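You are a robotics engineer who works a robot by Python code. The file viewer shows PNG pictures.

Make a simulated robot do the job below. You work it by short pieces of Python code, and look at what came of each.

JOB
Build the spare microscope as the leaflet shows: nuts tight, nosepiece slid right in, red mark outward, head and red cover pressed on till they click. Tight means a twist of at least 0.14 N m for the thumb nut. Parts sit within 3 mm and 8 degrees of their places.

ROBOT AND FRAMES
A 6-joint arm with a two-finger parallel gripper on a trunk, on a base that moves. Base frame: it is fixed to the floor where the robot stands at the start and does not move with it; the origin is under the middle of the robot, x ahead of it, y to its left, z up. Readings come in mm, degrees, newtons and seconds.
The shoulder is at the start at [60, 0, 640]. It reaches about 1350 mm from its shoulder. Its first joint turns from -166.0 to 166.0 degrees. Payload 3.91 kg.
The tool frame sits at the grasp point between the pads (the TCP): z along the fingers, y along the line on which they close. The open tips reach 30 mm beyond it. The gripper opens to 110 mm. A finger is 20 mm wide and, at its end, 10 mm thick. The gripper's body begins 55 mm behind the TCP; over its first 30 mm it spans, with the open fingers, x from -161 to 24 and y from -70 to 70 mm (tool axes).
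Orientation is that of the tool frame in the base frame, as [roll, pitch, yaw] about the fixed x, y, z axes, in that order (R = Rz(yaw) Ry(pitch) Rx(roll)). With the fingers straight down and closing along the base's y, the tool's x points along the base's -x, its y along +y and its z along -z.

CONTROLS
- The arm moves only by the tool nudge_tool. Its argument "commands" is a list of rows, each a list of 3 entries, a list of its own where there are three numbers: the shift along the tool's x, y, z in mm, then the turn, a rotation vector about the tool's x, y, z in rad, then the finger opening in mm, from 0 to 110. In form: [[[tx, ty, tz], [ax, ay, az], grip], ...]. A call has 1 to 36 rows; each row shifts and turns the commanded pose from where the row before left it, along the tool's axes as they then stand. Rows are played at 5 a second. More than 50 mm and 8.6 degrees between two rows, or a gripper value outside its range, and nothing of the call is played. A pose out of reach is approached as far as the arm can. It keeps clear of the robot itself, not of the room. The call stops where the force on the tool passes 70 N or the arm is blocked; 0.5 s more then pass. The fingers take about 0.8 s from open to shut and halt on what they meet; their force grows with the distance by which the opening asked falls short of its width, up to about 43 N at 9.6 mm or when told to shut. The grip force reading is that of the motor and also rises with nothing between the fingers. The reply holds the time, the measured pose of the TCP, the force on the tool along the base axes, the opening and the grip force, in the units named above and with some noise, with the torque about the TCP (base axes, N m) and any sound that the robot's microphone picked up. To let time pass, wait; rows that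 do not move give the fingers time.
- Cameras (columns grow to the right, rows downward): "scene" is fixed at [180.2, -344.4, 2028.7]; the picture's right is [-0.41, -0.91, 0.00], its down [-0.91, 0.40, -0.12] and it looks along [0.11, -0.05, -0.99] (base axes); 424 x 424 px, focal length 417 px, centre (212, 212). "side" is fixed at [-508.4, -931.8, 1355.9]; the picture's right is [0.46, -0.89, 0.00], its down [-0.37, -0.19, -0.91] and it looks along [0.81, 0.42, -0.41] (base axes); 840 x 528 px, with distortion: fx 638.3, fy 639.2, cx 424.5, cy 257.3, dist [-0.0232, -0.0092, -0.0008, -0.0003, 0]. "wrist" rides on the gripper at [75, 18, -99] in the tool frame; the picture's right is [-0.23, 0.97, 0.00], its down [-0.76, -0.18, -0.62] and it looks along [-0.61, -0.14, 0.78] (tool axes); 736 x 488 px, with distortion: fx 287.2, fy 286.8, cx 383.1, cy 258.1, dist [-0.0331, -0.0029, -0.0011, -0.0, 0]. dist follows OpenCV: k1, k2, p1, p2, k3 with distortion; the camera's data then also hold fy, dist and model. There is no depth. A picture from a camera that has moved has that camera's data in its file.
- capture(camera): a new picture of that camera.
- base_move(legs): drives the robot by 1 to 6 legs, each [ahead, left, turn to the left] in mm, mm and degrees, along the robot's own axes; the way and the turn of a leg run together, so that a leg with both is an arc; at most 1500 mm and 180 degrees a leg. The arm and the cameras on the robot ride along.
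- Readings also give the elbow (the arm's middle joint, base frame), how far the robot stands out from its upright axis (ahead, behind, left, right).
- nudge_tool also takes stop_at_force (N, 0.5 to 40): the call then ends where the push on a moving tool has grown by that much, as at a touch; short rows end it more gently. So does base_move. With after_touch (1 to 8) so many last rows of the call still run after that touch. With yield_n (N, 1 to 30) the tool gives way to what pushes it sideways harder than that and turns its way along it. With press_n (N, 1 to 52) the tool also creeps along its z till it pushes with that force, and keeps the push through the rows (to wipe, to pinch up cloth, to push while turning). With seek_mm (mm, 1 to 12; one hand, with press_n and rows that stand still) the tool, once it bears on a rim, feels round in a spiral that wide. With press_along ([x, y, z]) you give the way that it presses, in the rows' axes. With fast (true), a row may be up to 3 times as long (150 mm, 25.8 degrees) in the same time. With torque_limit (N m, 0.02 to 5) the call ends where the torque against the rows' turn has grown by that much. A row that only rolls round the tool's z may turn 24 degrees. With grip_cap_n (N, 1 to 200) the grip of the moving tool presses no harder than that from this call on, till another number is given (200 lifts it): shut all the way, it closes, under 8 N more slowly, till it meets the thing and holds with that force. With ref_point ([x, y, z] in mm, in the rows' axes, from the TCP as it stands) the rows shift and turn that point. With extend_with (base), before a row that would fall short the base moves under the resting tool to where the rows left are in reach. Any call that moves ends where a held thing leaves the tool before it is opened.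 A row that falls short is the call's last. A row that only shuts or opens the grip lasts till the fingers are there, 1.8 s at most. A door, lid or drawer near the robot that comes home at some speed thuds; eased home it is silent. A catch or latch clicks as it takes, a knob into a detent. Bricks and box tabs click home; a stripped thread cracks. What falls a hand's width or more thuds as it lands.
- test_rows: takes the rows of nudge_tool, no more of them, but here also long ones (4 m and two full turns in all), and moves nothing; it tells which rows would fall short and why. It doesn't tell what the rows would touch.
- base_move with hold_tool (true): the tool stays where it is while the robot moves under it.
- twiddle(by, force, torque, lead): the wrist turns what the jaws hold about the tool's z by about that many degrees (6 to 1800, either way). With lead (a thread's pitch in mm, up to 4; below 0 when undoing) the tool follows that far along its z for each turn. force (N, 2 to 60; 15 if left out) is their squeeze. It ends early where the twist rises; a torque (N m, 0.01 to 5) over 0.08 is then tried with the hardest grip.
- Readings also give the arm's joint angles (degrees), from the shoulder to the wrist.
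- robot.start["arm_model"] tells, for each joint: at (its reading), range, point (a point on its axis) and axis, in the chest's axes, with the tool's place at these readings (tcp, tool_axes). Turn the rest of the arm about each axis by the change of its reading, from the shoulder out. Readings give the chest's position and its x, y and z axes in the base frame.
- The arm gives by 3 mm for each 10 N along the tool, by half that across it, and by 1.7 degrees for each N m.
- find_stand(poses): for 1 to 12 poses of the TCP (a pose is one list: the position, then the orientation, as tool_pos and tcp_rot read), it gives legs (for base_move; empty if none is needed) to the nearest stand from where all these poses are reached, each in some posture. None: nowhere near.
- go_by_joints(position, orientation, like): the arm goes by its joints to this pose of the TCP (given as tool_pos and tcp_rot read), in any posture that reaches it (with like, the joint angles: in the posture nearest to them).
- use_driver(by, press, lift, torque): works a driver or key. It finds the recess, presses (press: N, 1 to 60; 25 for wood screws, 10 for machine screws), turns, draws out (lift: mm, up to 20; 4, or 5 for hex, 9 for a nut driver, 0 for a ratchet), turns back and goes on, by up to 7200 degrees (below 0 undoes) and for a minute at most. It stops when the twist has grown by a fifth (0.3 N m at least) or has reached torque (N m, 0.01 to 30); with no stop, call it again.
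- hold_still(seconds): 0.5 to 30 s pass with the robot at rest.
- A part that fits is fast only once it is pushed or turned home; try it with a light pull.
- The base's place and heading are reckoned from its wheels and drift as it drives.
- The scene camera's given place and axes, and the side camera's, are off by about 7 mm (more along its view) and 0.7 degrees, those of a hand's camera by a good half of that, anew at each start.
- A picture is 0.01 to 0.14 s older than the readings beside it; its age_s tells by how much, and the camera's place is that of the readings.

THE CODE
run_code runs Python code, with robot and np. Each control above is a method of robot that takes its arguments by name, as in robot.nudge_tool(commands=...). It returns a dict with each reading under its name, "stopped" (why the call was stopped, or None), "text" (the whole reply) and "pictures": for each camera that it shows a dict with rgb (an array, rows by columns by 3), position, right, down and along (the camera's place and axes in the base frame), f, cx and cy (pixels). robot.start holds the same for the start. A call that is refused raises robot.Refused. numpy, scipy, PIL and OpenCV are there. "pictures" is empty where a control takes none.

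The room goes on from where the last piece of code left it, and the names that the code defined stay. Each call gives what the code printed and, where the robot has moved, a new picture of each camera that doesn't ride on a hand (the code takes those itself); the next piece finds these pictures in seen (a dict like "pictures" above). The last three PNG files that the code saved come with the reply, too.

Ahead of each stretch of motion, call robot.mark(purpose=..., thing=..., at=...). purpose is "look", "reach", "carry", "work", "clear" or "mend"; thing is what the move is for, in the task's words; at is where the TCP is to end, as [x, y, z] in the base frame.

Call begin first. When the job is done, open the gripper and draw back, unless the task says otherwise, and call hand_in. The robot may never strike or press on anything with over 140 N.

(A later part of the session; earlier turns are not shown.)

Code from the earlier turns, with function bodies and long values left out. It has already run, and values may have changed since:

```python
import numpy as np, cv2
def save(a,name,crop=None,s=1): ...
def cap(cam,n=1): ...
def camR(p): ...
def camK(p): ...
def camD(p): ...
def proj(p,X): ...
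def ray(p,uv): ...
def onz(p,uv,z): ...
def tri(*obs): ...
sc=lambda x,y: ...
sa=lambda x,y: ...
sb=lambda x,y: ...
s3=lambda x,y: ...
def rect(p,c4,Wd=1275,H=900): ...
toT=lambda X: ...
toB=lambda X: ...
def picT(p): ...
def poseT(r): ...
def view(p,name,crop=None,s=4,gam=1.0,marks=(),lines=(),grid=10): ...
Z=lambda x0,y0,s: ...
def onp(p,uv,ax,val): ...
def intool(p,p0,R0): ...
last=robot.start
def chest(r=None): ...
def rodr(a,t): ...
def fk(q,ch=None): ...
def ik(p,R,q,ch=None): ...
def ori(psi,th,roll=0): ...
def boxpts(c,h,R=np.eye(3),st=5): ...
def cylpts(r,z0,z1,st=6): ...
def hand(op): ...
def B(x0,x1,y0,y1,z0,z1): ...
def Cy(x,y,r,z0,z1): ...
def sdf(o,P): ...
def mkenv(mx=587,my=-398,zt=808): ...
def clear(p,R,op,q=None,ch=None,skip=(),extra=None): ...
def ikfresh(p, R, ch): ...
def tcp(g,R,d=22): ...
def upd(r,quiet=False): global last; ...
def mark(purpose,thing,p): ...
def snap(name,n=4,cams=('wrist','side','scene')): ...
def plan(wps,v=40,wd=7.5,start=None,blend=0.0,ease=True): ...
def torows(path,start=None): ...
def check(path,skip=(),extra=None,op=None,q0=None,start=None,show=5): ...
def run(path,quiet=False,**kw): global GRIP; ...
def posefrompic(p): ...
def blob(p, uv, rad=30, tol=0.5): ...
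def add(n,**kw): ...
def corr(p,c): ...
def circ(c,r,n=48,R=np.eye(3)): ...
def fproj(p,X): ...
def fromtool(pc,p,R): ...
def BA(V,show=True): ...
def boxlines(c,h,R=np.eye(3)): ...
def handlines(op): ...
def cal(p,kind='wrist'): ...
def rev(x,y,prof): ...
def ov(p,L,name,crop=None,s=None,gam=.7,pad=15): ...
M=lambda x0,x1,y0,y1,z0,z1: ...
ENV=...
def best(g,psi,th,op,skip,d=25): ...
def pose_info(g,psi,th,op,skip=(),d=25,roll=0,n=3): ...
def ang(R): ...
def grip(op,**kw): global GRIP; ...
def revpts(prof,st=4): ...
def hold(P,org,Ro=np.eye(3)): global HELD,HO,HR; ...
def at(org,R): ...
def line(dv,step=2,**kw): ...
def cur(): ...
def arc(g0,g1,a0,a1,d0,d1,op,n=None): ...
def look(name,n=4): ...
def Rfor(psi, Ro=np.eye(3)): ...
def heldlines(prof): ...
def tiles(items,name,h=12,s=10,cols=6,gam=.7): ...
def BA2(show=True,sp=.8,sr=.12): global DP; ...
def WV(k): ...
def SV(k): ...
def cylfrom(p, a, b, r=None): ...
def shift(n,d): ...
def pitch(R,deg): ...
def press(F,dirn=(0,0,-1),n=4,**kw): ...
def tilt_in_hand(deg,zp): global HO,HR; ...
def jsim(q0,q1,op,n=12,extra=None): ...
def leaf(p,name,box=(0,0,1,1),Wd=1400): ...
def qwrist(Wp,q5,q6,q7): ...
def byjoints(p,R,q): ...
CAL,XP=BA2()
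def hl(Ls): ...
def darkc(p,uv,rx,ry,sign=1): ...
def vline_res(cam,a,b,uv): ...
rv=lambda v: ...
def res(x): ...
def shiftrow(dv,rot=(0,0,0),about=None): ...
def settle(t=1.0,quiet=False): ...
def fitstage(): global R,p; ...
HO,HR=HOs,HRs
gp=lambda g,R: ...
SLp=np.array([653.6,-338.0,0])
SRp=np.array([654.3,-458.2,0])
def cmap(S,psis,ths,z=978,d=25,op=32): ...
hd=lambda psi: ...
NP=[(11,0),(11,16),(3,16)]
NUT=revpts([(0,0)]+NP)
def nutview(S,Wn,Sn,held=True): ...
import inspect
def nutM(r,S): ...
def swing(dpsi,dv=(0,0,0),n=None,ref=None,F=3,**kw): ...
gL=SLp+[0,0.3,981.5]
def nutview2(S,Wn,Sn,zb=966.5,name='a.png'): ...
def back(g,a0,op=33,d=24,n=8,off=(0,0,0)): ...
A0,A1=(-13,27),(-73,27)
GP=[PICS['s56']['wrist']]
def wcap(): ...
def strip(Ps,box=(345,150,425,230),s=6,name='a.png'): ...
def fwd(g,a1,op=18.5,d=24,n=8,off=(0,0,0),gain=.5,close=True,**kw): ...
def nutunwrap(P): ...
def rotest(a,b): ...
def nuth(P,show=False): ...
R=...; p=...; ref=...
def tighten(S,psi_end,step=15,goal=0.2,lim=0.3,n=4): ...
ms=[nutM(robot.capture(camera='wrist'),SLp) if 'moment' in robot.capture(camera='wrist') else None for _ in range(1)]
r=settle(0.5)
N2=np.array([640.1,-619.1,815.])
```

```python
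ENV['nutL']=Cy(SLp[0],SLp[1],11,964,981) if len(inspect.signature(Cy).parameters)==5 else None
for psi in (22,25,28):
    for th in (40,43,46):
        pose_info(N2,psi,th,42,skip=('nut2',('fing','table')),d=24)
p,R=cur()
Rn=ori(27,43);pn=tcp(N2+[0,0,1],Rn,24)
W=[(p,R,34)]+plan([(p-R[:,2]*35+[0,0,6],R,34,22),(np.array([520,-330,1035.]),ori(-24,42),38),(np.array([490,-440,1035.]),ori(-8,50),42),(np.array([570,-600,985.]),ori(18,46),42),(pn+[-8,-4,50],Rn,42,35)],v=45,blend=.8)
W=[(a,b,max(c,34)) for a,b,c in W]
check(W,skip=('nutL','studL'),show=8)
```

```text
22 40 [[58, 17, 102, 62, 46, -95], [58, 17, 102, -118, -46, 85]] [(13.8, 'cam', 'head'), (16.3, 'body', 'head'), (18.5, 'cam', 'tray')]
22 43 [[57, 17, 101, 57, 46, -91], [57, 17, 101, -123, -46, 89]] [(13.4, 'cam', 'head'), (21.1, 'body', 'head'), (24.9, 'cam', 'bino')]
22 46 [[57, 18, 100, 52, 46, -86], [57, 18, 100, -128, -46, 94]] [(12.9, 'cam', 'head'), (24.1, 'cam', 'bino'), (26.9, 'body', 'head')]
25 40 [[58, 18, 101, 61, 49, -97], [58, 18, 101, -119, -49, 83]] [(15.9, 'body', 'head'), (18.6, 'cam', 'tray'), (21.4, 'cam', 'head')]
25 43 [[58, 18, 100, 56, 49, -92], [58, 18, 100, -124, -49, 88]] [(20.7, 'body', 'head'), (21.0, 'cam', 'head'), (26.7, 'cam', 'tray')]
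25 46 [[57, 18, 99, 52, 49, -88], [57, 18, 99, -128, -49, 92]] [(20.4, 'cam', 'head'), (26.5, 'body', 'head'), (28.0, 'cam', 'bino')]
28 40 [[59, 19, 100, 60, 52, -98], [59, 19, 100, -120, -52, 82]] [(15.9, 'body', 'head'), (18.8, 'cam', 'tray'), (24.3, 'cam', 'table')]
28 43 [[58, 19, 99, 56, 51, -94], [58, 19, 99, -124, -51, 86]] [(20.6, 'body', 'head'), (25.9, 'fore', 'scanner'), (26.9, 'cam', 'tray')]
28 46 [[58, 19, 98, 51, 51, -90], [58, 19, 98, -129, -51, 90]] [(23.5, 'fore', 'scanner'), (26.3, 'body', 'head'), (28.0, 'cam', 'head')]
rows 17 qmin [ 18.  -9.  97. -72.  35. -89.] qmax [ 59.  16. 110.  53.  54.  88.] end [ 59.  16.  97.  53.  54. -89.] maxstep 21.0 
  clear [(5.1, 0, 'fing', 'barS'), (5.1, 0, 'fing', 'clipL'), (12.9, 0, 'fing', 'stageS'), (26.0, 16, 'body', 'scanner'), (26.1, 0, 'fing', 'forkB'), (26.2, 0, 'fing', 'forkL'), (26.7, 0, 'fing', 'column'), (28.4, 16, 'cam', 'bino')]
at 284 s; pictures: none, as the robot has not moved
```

```python
Rn=ori(26,42);pn=tcp(N2+[0,0,1],Rn,24)
W=[(p,R,34)]+plan([(p-R[:,2]*35+[0,0,6],R,34,22),(np.array([520,-330,1035.]),ori(-24,42),38),(np.array([490,-440,1035.]),ori(-8,50),42),(np.array([570,-600,985.]),ori(18,46),42),(pn+[-4,-2,40],Rn,42,33)],v=45,blend=.8)
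W=[(a,b,max(c,34)) for a,b,c in W]
check(W,skip=('nutL','studL'),show=8)
mark('reach','thumb nut',pn)
r=run(W)
Wn,Sn=look('s58')
L=[circ(N2*[1,1,0]+[0,0,800.5],11),circ(N2*[1,1,0]+[0,0,816.5],11),circ([733,-639.3,815],17),circ([733,-639.3,800.5],17)]
ov(Wn,L,'b.png',None,2);w=fproj(Wn,N2)[0].astype(int)
_=ov(Wn,L,'a.png',(w[0]-60,w[1]-40,w[0]+60,w[1]+100),7)
```

```text
rows 17 qmin [ 18. -10.  98. -72.  35. -90.] qmax [ 58.  17. 110.  55.  52.  88.] end [ 58.  17.  98.  55.  52. -90.] maxstep 22.0 
  clear [(5.1, 0, 'fing', 'barS'), (5.1, 0, 'fing', 'clipL'), (12.9, 0, 'fing', 'stageS'), (20.6, 16, 'cam', 'bino'), (23.3, 16, 'cam', 'head'), (26.1, 0, 'fing', 'forkB'), (26.2, 0, 'fing', 'forkL'), (26.7, 0, 'fing', 'column')]
t 289.1 p [ 618.36 -626.7   869.9 ] psi 26.6 th 41.9 y [-0.439, 0.898, 0.01] F [ 0.47 -0.55  0.4 ] M [ 0.01  0.03 -0.01] op 42.9 0.1 q [ 58  16  98  55  52 -90] stop: None
    ["joints allow a turn about the tool's z of: [260.0, -80.0]"]
b.png crop [276, 90, 402, 221] s 2
a.png crop [306, 103, 426, 243] s 7
at 289 s; pictures: scene, side, b.png, a.png
```

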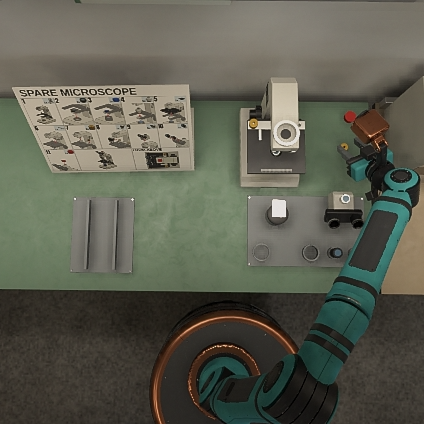

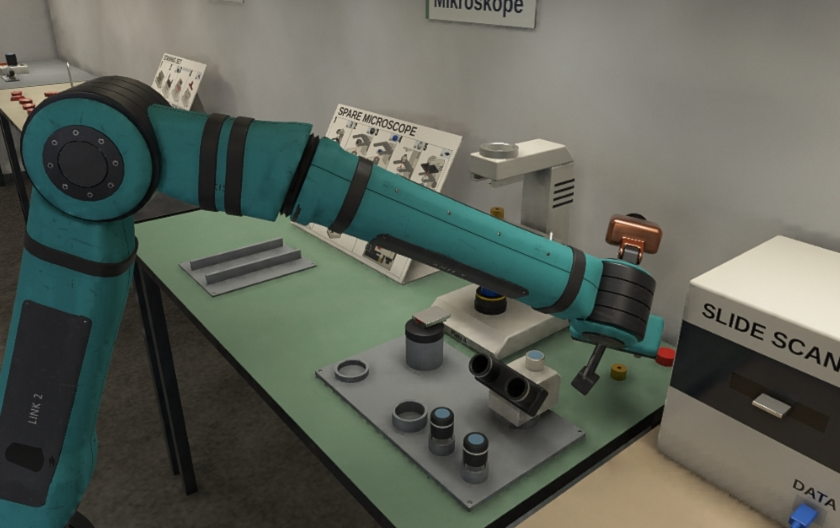

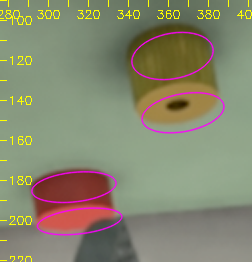

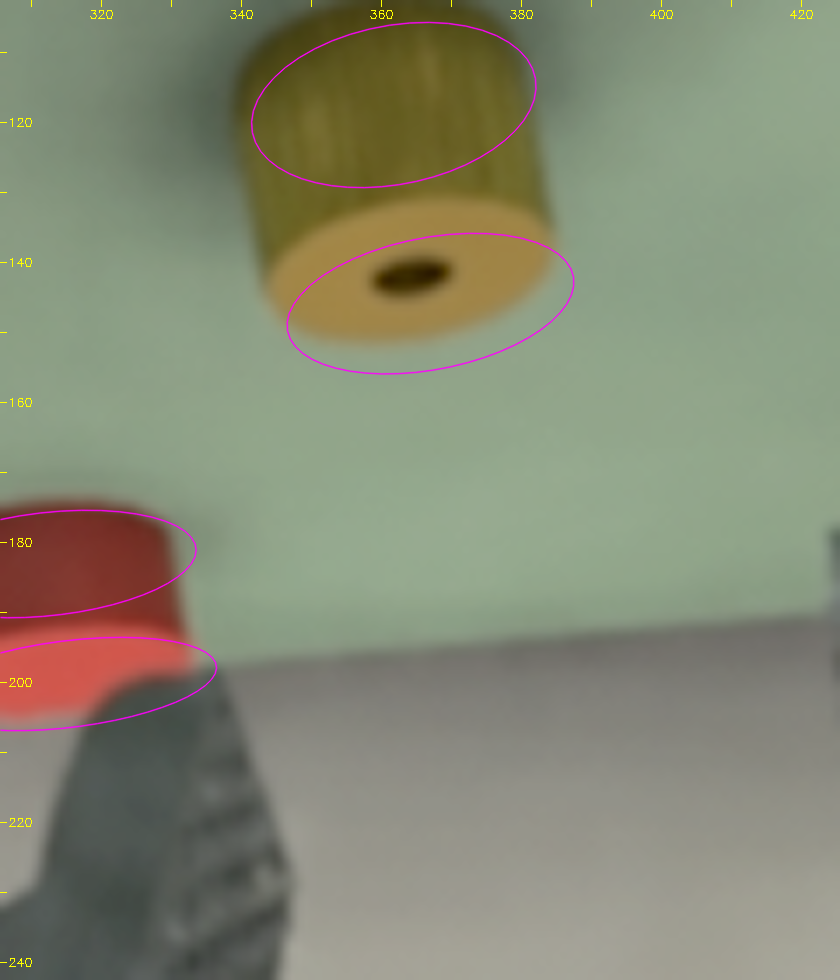

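```python
u=(364.3,142.0)
for z in (814,815,816.5): print(onz(Wn,u,z))
us=fproj(Sn,N2)[0]
_=ov(Sn,L,'b.png',(600,340,690,395),12)
view(Wn,'a.png',None,2)
```

```text
[ 639.95 -620.23  814.  ]
[ 638.01 -620.88  815.  ]
[ 635.1  -621.86  816.5 ]
b.png crop [600, 340, 690, 395] s 12
at 289 s; pictures: b.png, a.png
```

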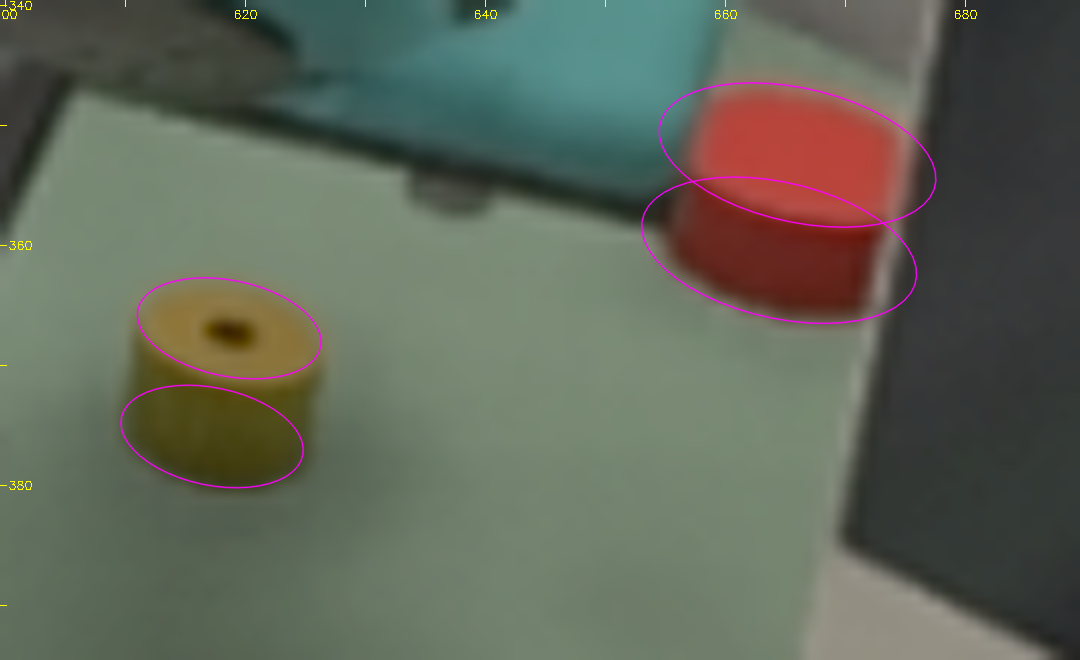

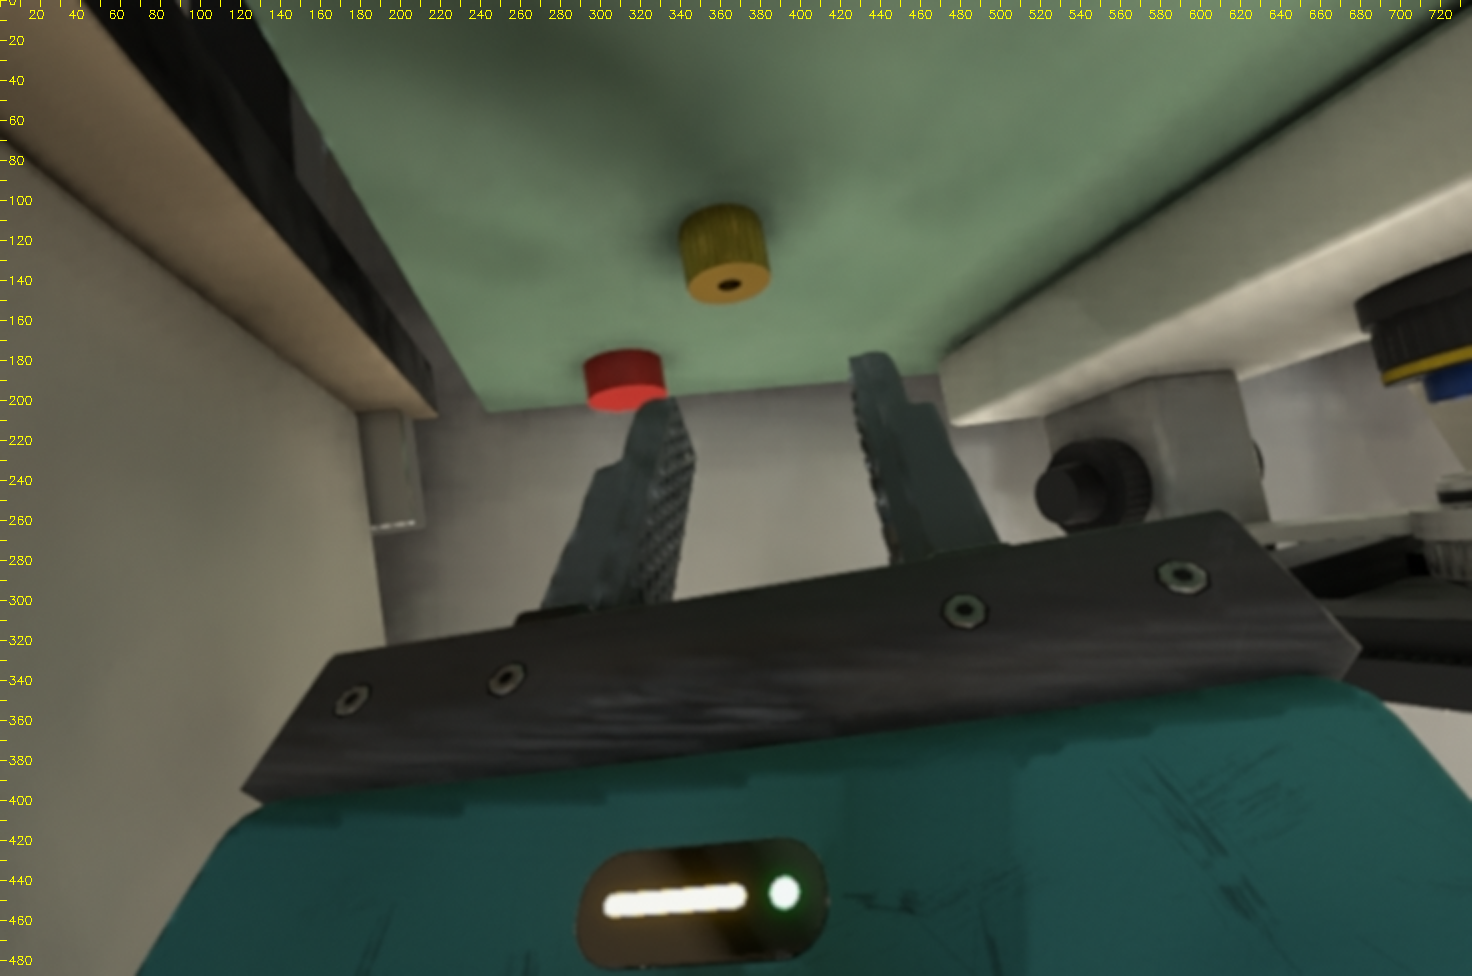

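```python
N2=np.array([639.3,-620.2,814.7])
pn=tcp(N2+[0,0,1.8],Rn,22.5)
W=plan([(pn,Rn,38)],v=13)
check(W,skip=('nut2',))
mark('reach','thumb nut',pn)
r=run(W)
Wn,Sn=look('s59');p,R=cur();print(p-pn)
L=[circ(N2-[0,0,15.5],11),circ(N2,11)]
w=fproj(Wn,N2)[0].astype(int)
_=ov(Wn,L,'a.png',(w[0]-70,w[1]-60,w[0]+70,w[1]+40),8)
```

```text
rows 4 qmin [ 58.  16.  98.  55.  50. -94.] qmax [ 58.  18. 100.  57.  52. -90.] end [ 58.  18. 100.  57.  50. -94.] maxstep 1.0 
  clear [(3.1, 3, 'fing', 'table'), (19.3, 3, 'body', 'head'), (19.5, 0, 'cam', 'bino'), (23.6, 0, 'cam', 'head'), (24.5, 3, 'cam', 'tray')]
t 290.4 p [ 626.91 -626.65  831.4 ] psi 25.6 th 42.0 y [-0.44, 0.898, -0.009] F [ 0.33 -0.73  0.2 ] M [-0.01 -0.02 -0.03] op 39.7 0.0 q [ 58  18 100  57  49 -94] stop: None
    ["joints allow a turn about the tool's z of: [260.0, -70.0]"]
[ 2.64  0.88 -0.16]
a.png crop [313, 148, 453, 248] s 8
at 290 s; pictures: scene, side, a.png
```

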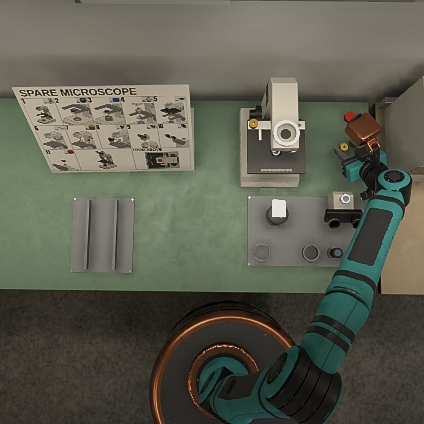

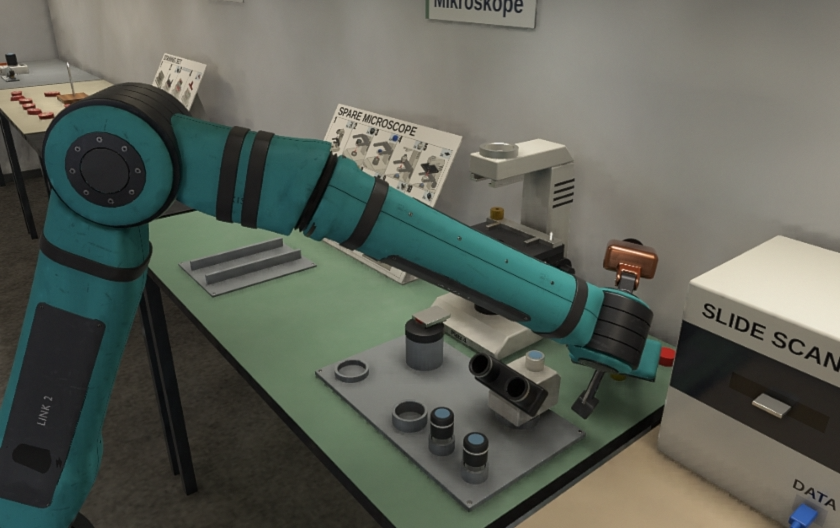

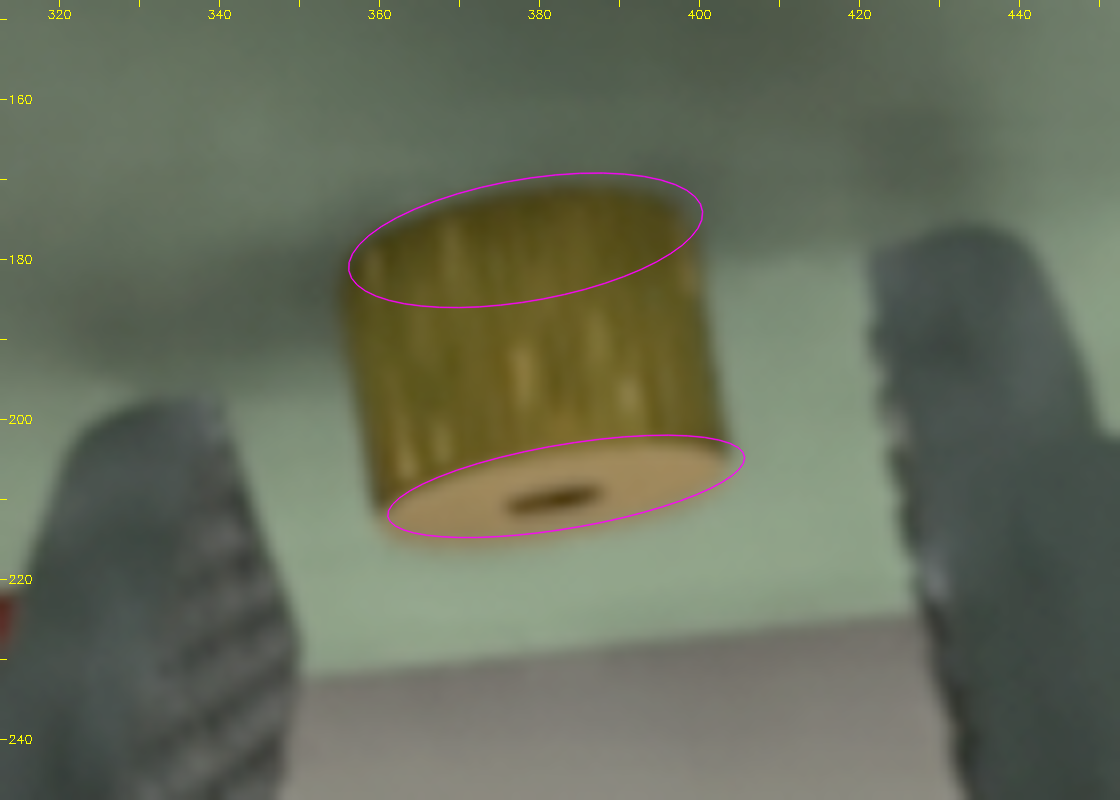

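```python
r=grip(0,grip_cap_n=35)
Wn,Sn=look('s60');p,R=cur()
o=N2+[0.5,-0.3,-15.2];o=o-R[:,1]*(R[:,1]@(o-p))
hold(NUT,o)
_=ov(Wn,heldlines(NP),'a.png',(335,150,425,230),10)
del ENV['nut2']
```

```text
t 292.1 p [ 625.42 -627.    832.  ] psi 25.9 th 41.9 y [-0.442, 0.897, -0.006] F [ 0.56 -0.74 -0.8 ] M [0.   0.02 0.01] op 20.2 33.6 q [ 58  18 100  58  49 -95] stop: None
    ['mean force: [-0.05, 0.01, 0.0]', "joints allow a turn about the tool's z of: [260.0, -70.0]"]
held origin in tool [13.66 -0.   33.44]
a.png crop [335, 150, 425, 230] s 10
at 292 s; pictures: scene, side, a.png
```

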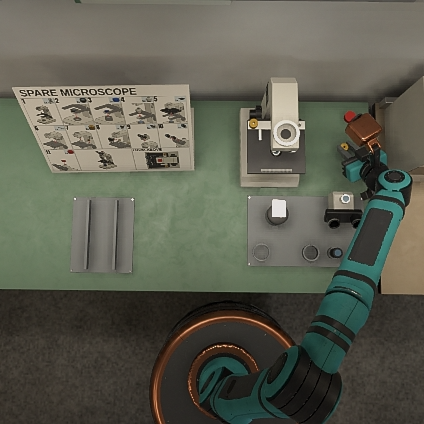

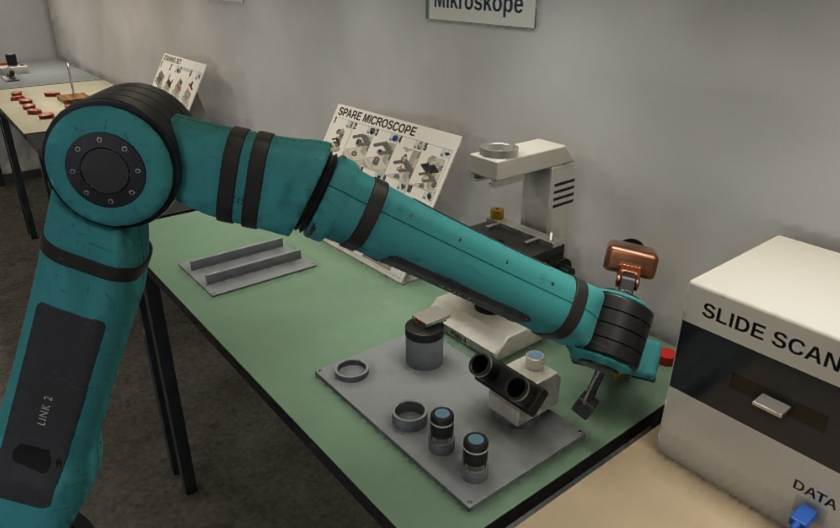

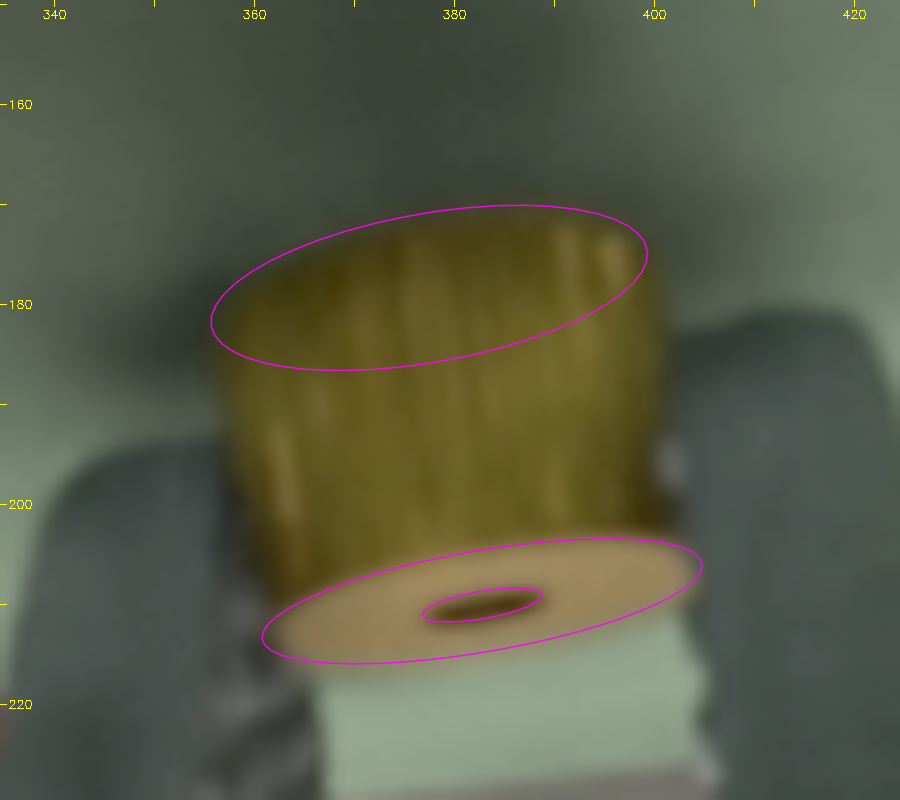

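```python
p,R=cur();a0=ang(R)[0]
Rz=lambda a:rv([0,0,a-a0])@R
goal=at(SRp+[0,0,980],Rz(92))
W=plan([(p+[0,3,55],R,0,30),(at([645,-560,960],Rz(42)),Rz(42),0),(at(SRp+[0,-20,994],Rz(85)),Rz(85),0),(goal,Rz(92),0,15)],v=42,blend=.8)
check(W,extra=HELD,op=21,skip=[('held','table'),('fing','table')],show=8)
mark('carry','thumb nut',goal-[0,0,13])
r=run(W)
p,R=cur();print(p+R@HO)
Wn,Sn=look('s61');nutview(SRp,Wn,Sn)
```

```text
rows 14 qmin [  48.   16.   69.   44.   49. -111.] qmax [ 58.  26. 100.  58. 105. -88.] end [  48.   26.   69.   44.  105. -111.] maxstep 6.0 
  clear [(4.7, 13, 'held', 'studR'), (12.0, 13, 'fing', 'studR'), (15.7, 13, 'held', 'barS'), (17.3, 13, 'fing', 'column'), (17.3, 13, 'held', 'clipR'), (20.7, 13, 'fing', 'barS'), (21.7, 1, 'cam', 'head'), (23.4, 0, 'body', 'head')]
t 295.3 p [ 655.52 -476.02 1013.5 ] psi 91.4 th 42.2 y [-1.0, -0.03, -0.006] F [-0.28 -0.35 -0.1 ] M [-0.03 -0.03  0.02] op 20.2 33.3 q [  48   26   69   44  105 -111] stop: None
    ["joints allow a turn about the tool's z of: [260.0, -40.0]"]
[ 655.24 -460.42  980.92]
at 295 s; pictures: scene, side, a.png
```

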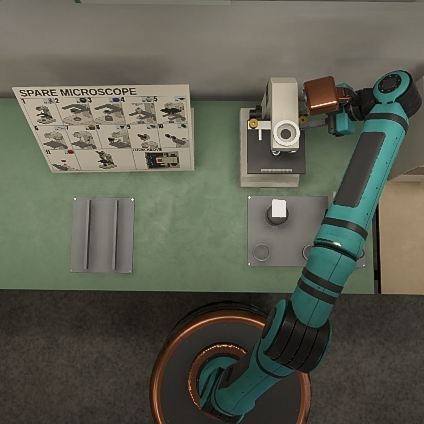

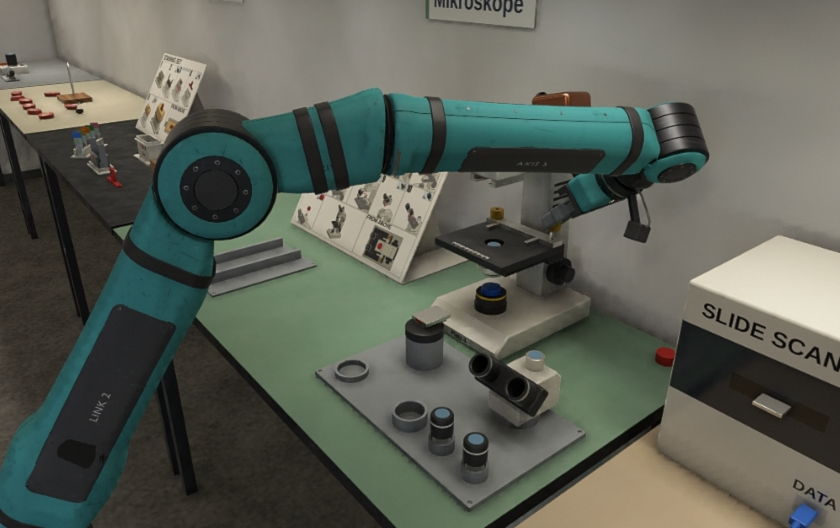

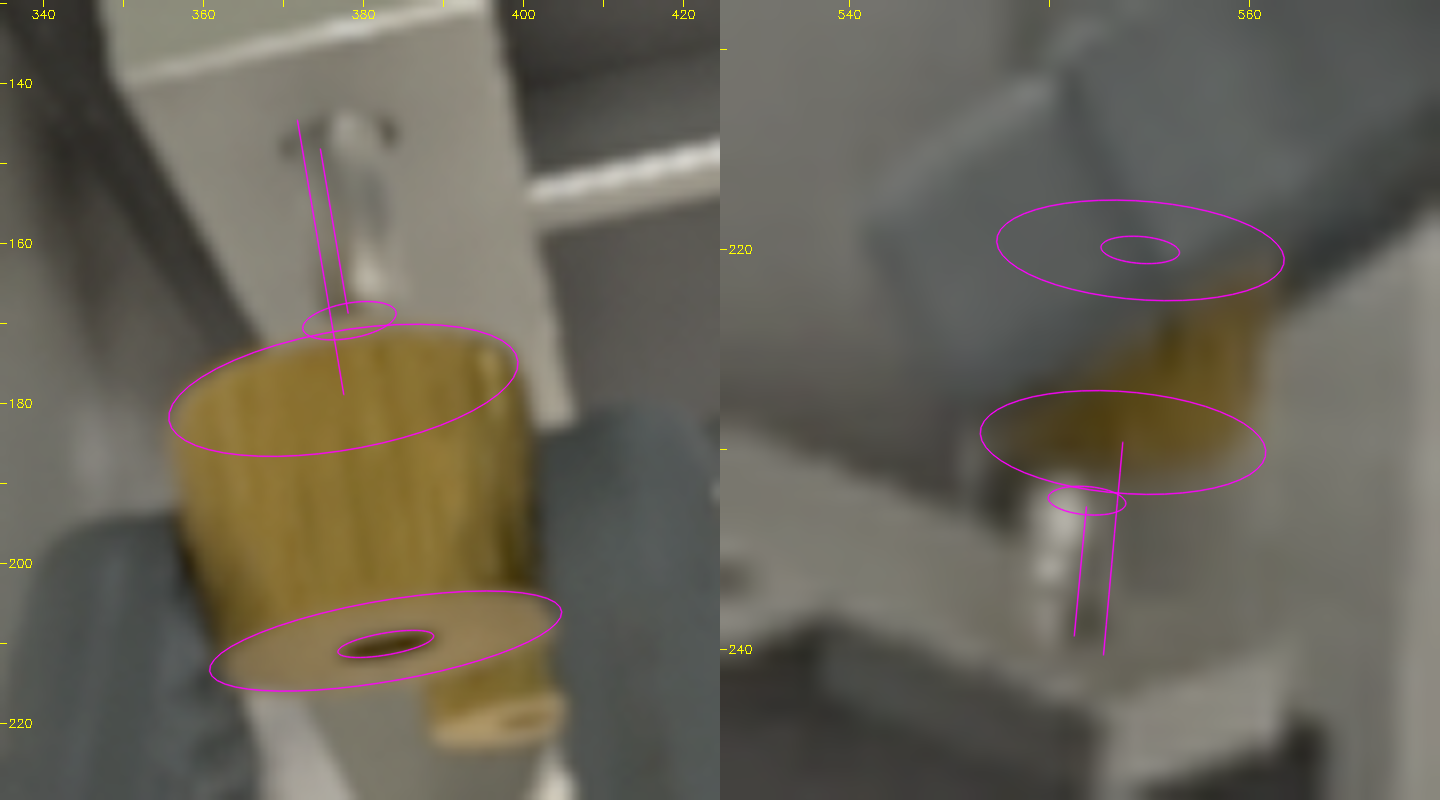

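```python
Wn,Sn=look('s61',12)
a=view(Wn,'a.png',(355,135,405,180),18);b=view(Sn,'b.png',(538,218,570,246),28)
print(fproj(Sn,SRp+[0,0,970]),fproj(Sn,SRp+[1,0,970]),fproj(Sn,SRp+[0,1,970]), fproj(Sn,p+R@HO))
```

```text
[[551.54 235.78]] [[551.97 235.63]] [[551.06 235.59]] [[553.64 229.6 ]]
at 295 s; pictures: a.png, b.png
```

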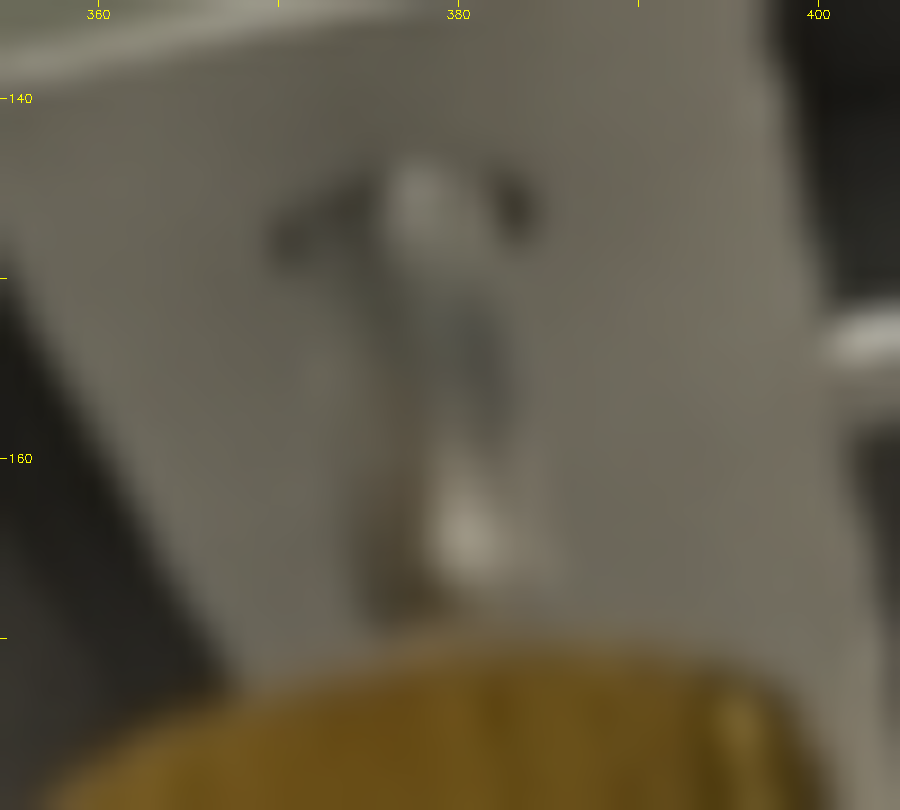

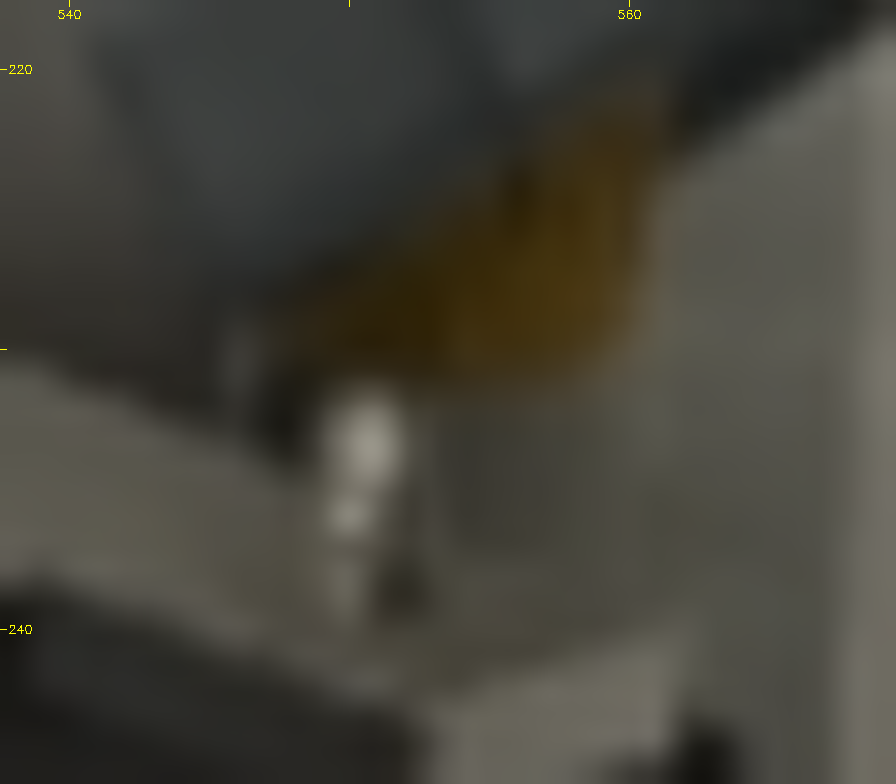

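```python
SR2=np.array([653.25,-458.75,0])
r=line([-1.6,1.6,-3.8],2.5)
p,R=cur();print(p+R@HO-SR2)
Wn,Sn=look('s62',8);nutview(SR2,Wn,Sn)
```

```text
t 296.1 p [ 653.97 -473.32 1009.7 ] psi 91.4 th 42.1 y [-1.0, -0.03, -0.006] F [-0.33  0.73  0.  ] M [0.03 0.   0.01] op 20.2 33.5 q [  48   26   69   44  104 -112] stop: None
    ["joints allow a turn about the tool's z of: [260.0, -40.0]"]
[  0.43   1.08 977.14]
at 296 s; pictures: scene, side, a.png
```

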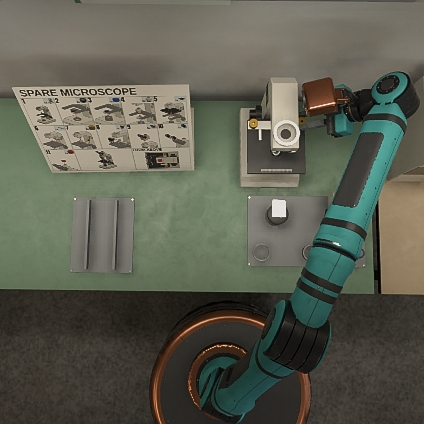

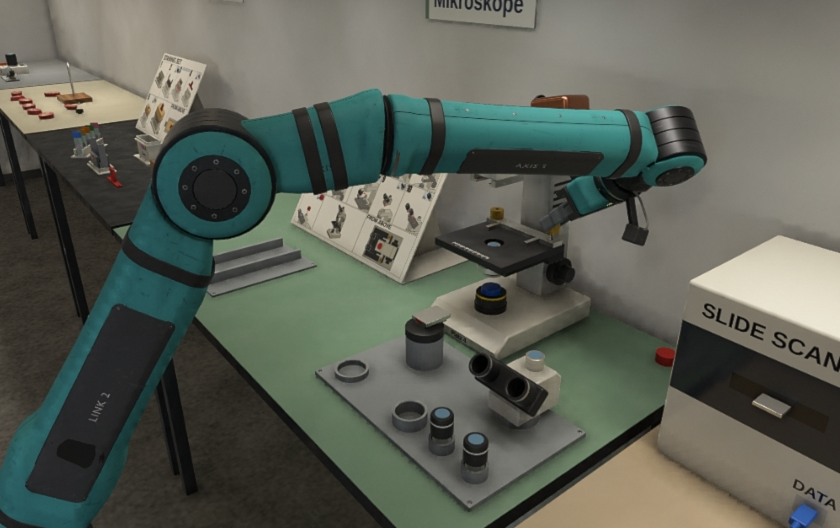

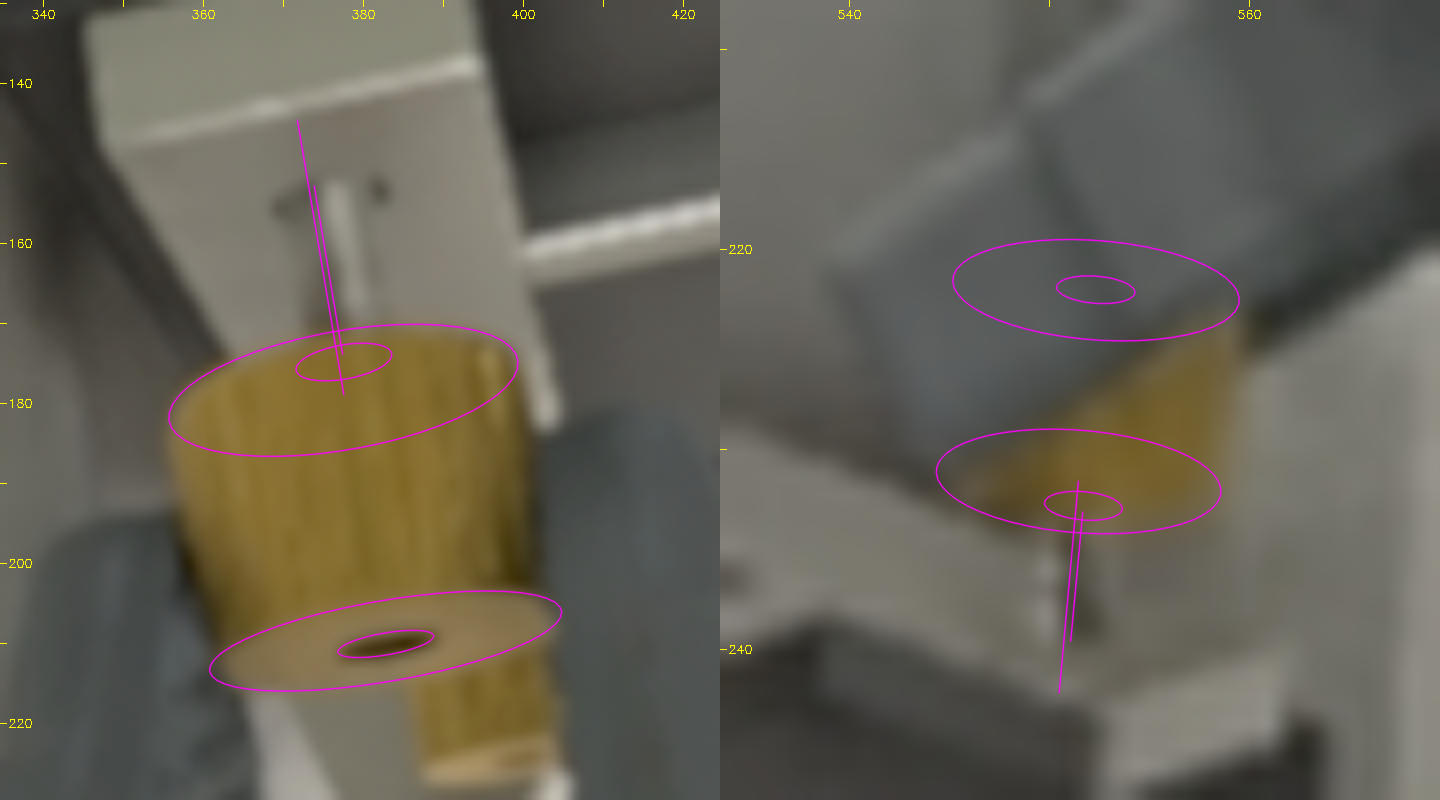

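```python
p,R=cur()
mark('work','thumb nut',p+[-1,0,-10])
rows=[[(R.T@np.array([-0.9,-0.1,0])).tolist(),[0,0,0],0]]+[[[0,0,0],[0,0,0],0]]*6
r=upd(robot.nudge_tool(commands=rows,press_n=3,press_along=(R.T@np.array([0,0,-1.])).tolist()))
p,R=cur();print(p+R@HO-SR2)
Wn,Sn=look('s63',8);nutview(SR2,Wn,Sn)
```

```text
t 297.9 p [ 654.31 -473.83 1003.8 ] psi 91.4 th 42.1 y [-1.0, -0.03, -0.006] F [ 0.73  0.33 -0.4 ] M [ 0.03 -0.02  0.  ] op 20.2 33.6 q [  48   26   70   44  104 -112] stop: None
    ['mean force: [0.42, 0.18, -0.18]', "joints allow a turn about the tool's z of: [270.0, -40.0]"]
[  0.77   0.58 971.24]
at 298 s; pictures: scene, side, a.png
```

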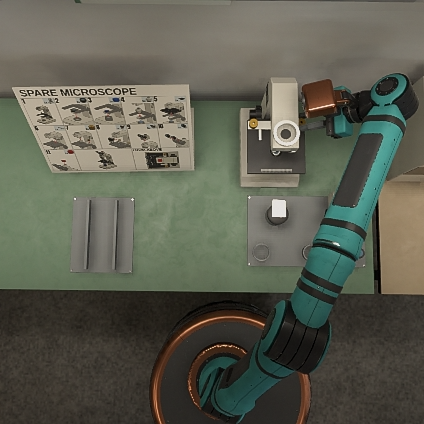

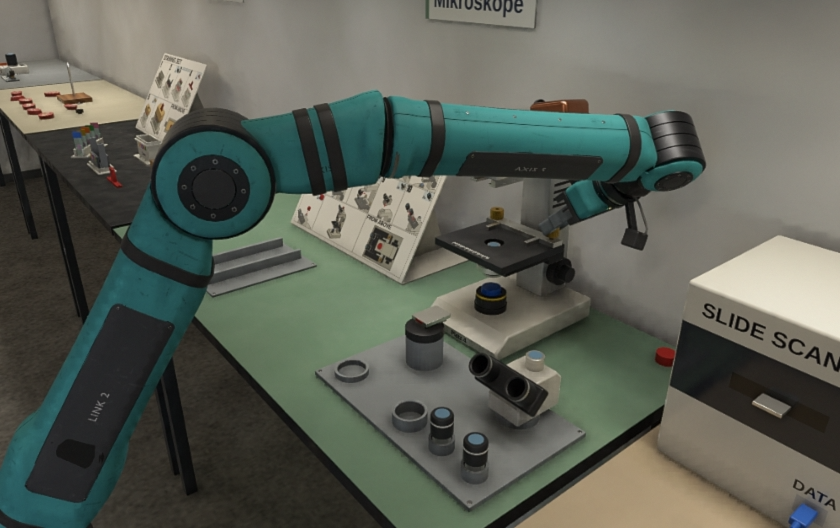

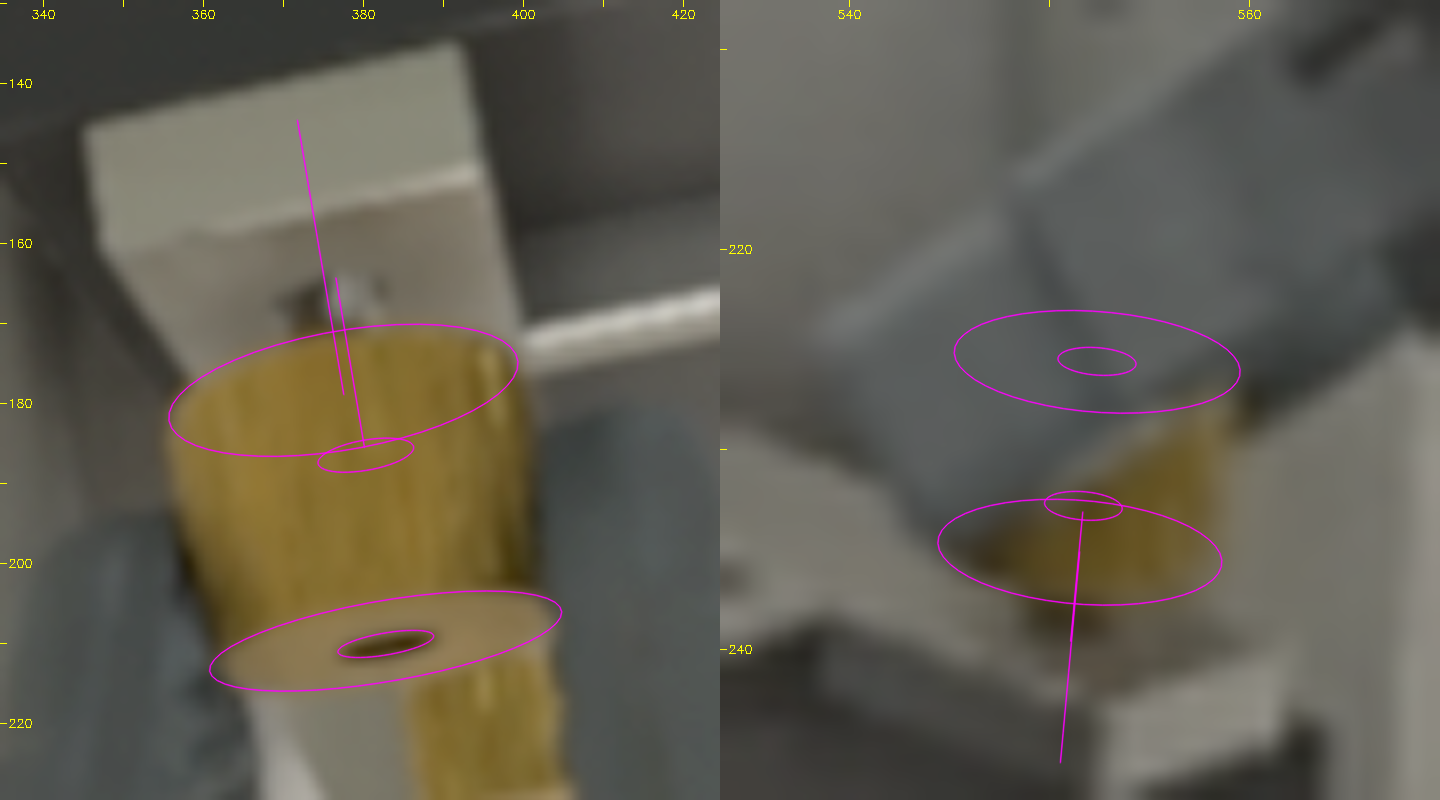

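```python
r=press(3,n=7)
p,R=cur();print(p+R@HO-SR2)
if r['ft_force'][2]<1.2 and (p+R@HO)[2]>968:
    r=press(3,n=4);p,R=cur();print(p+R@HO-SR2)
o=p+R@HO
W=[(o-rv([0,0,-a])@R@HO,rv([0,0,-a])@R,0) for a in np.linspace(8,56,7)]
check(W,op=21,skip=('studR',))
mark('work','thumb nut',W[-1][0])
r=swing(-56,torque_limit=0.3)
p,R=cur();print(p+R@HO-SR2,nutM(r,SR2))
Wn,Sn=look('s64');nutview(SR2,Wn,Sn)
```

```text
t 299.7 p [ 655.06 -472.82 1001.4 ] psi 91.3 th 42.2 y [-1.0, -0.029, -0.007] F [3.06 1.72 1.6 ] M [ 0.    0.   -0.05] op 20.2 34.0 q [  48   26   70   44  103 -112] stop: None
    ['mean force: [2.56, -0.47, 0.75]', "joints allow a turn about the tool's z of: [270.0, -40.0]"]
[  1.59   1.52 968.82]
rows 7 qmin [  47.   10.   70.   44.   58. -112.] qmax [ 49.  26.  93.  49. 103. -78.] end [ 47.  10.  93.  48.  58. -78.] maxstep 7.0 
  clear [(9.4, 2, 'fing', 'barS'), (9.4, 4, 'fing', 'clipR'), (11.8, 6, 'body', 'rails'), (15.2, 6, 'body', 'over'), (17.2, 0, 'fing', 'stageS')]
t 301.6 p [ 640.85 -467.21  999.6 ] psi 35.6 th 41.7 y [-0.587, 0.81, -0.006] F [-1.17  4.74  7.4 ] M [ 0.06 -0.19  0.1 ] op 20.2 33.2 q [ 47  10  93  49  58 -79] stop: None
    ["joints allow a turn about the tool's z of: [250.0, -90.0]"]
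[  0.57   0.7  967.15] [-0.12 -0.13  0.03]
at 302 s; pictures: scene, side, a.png
```

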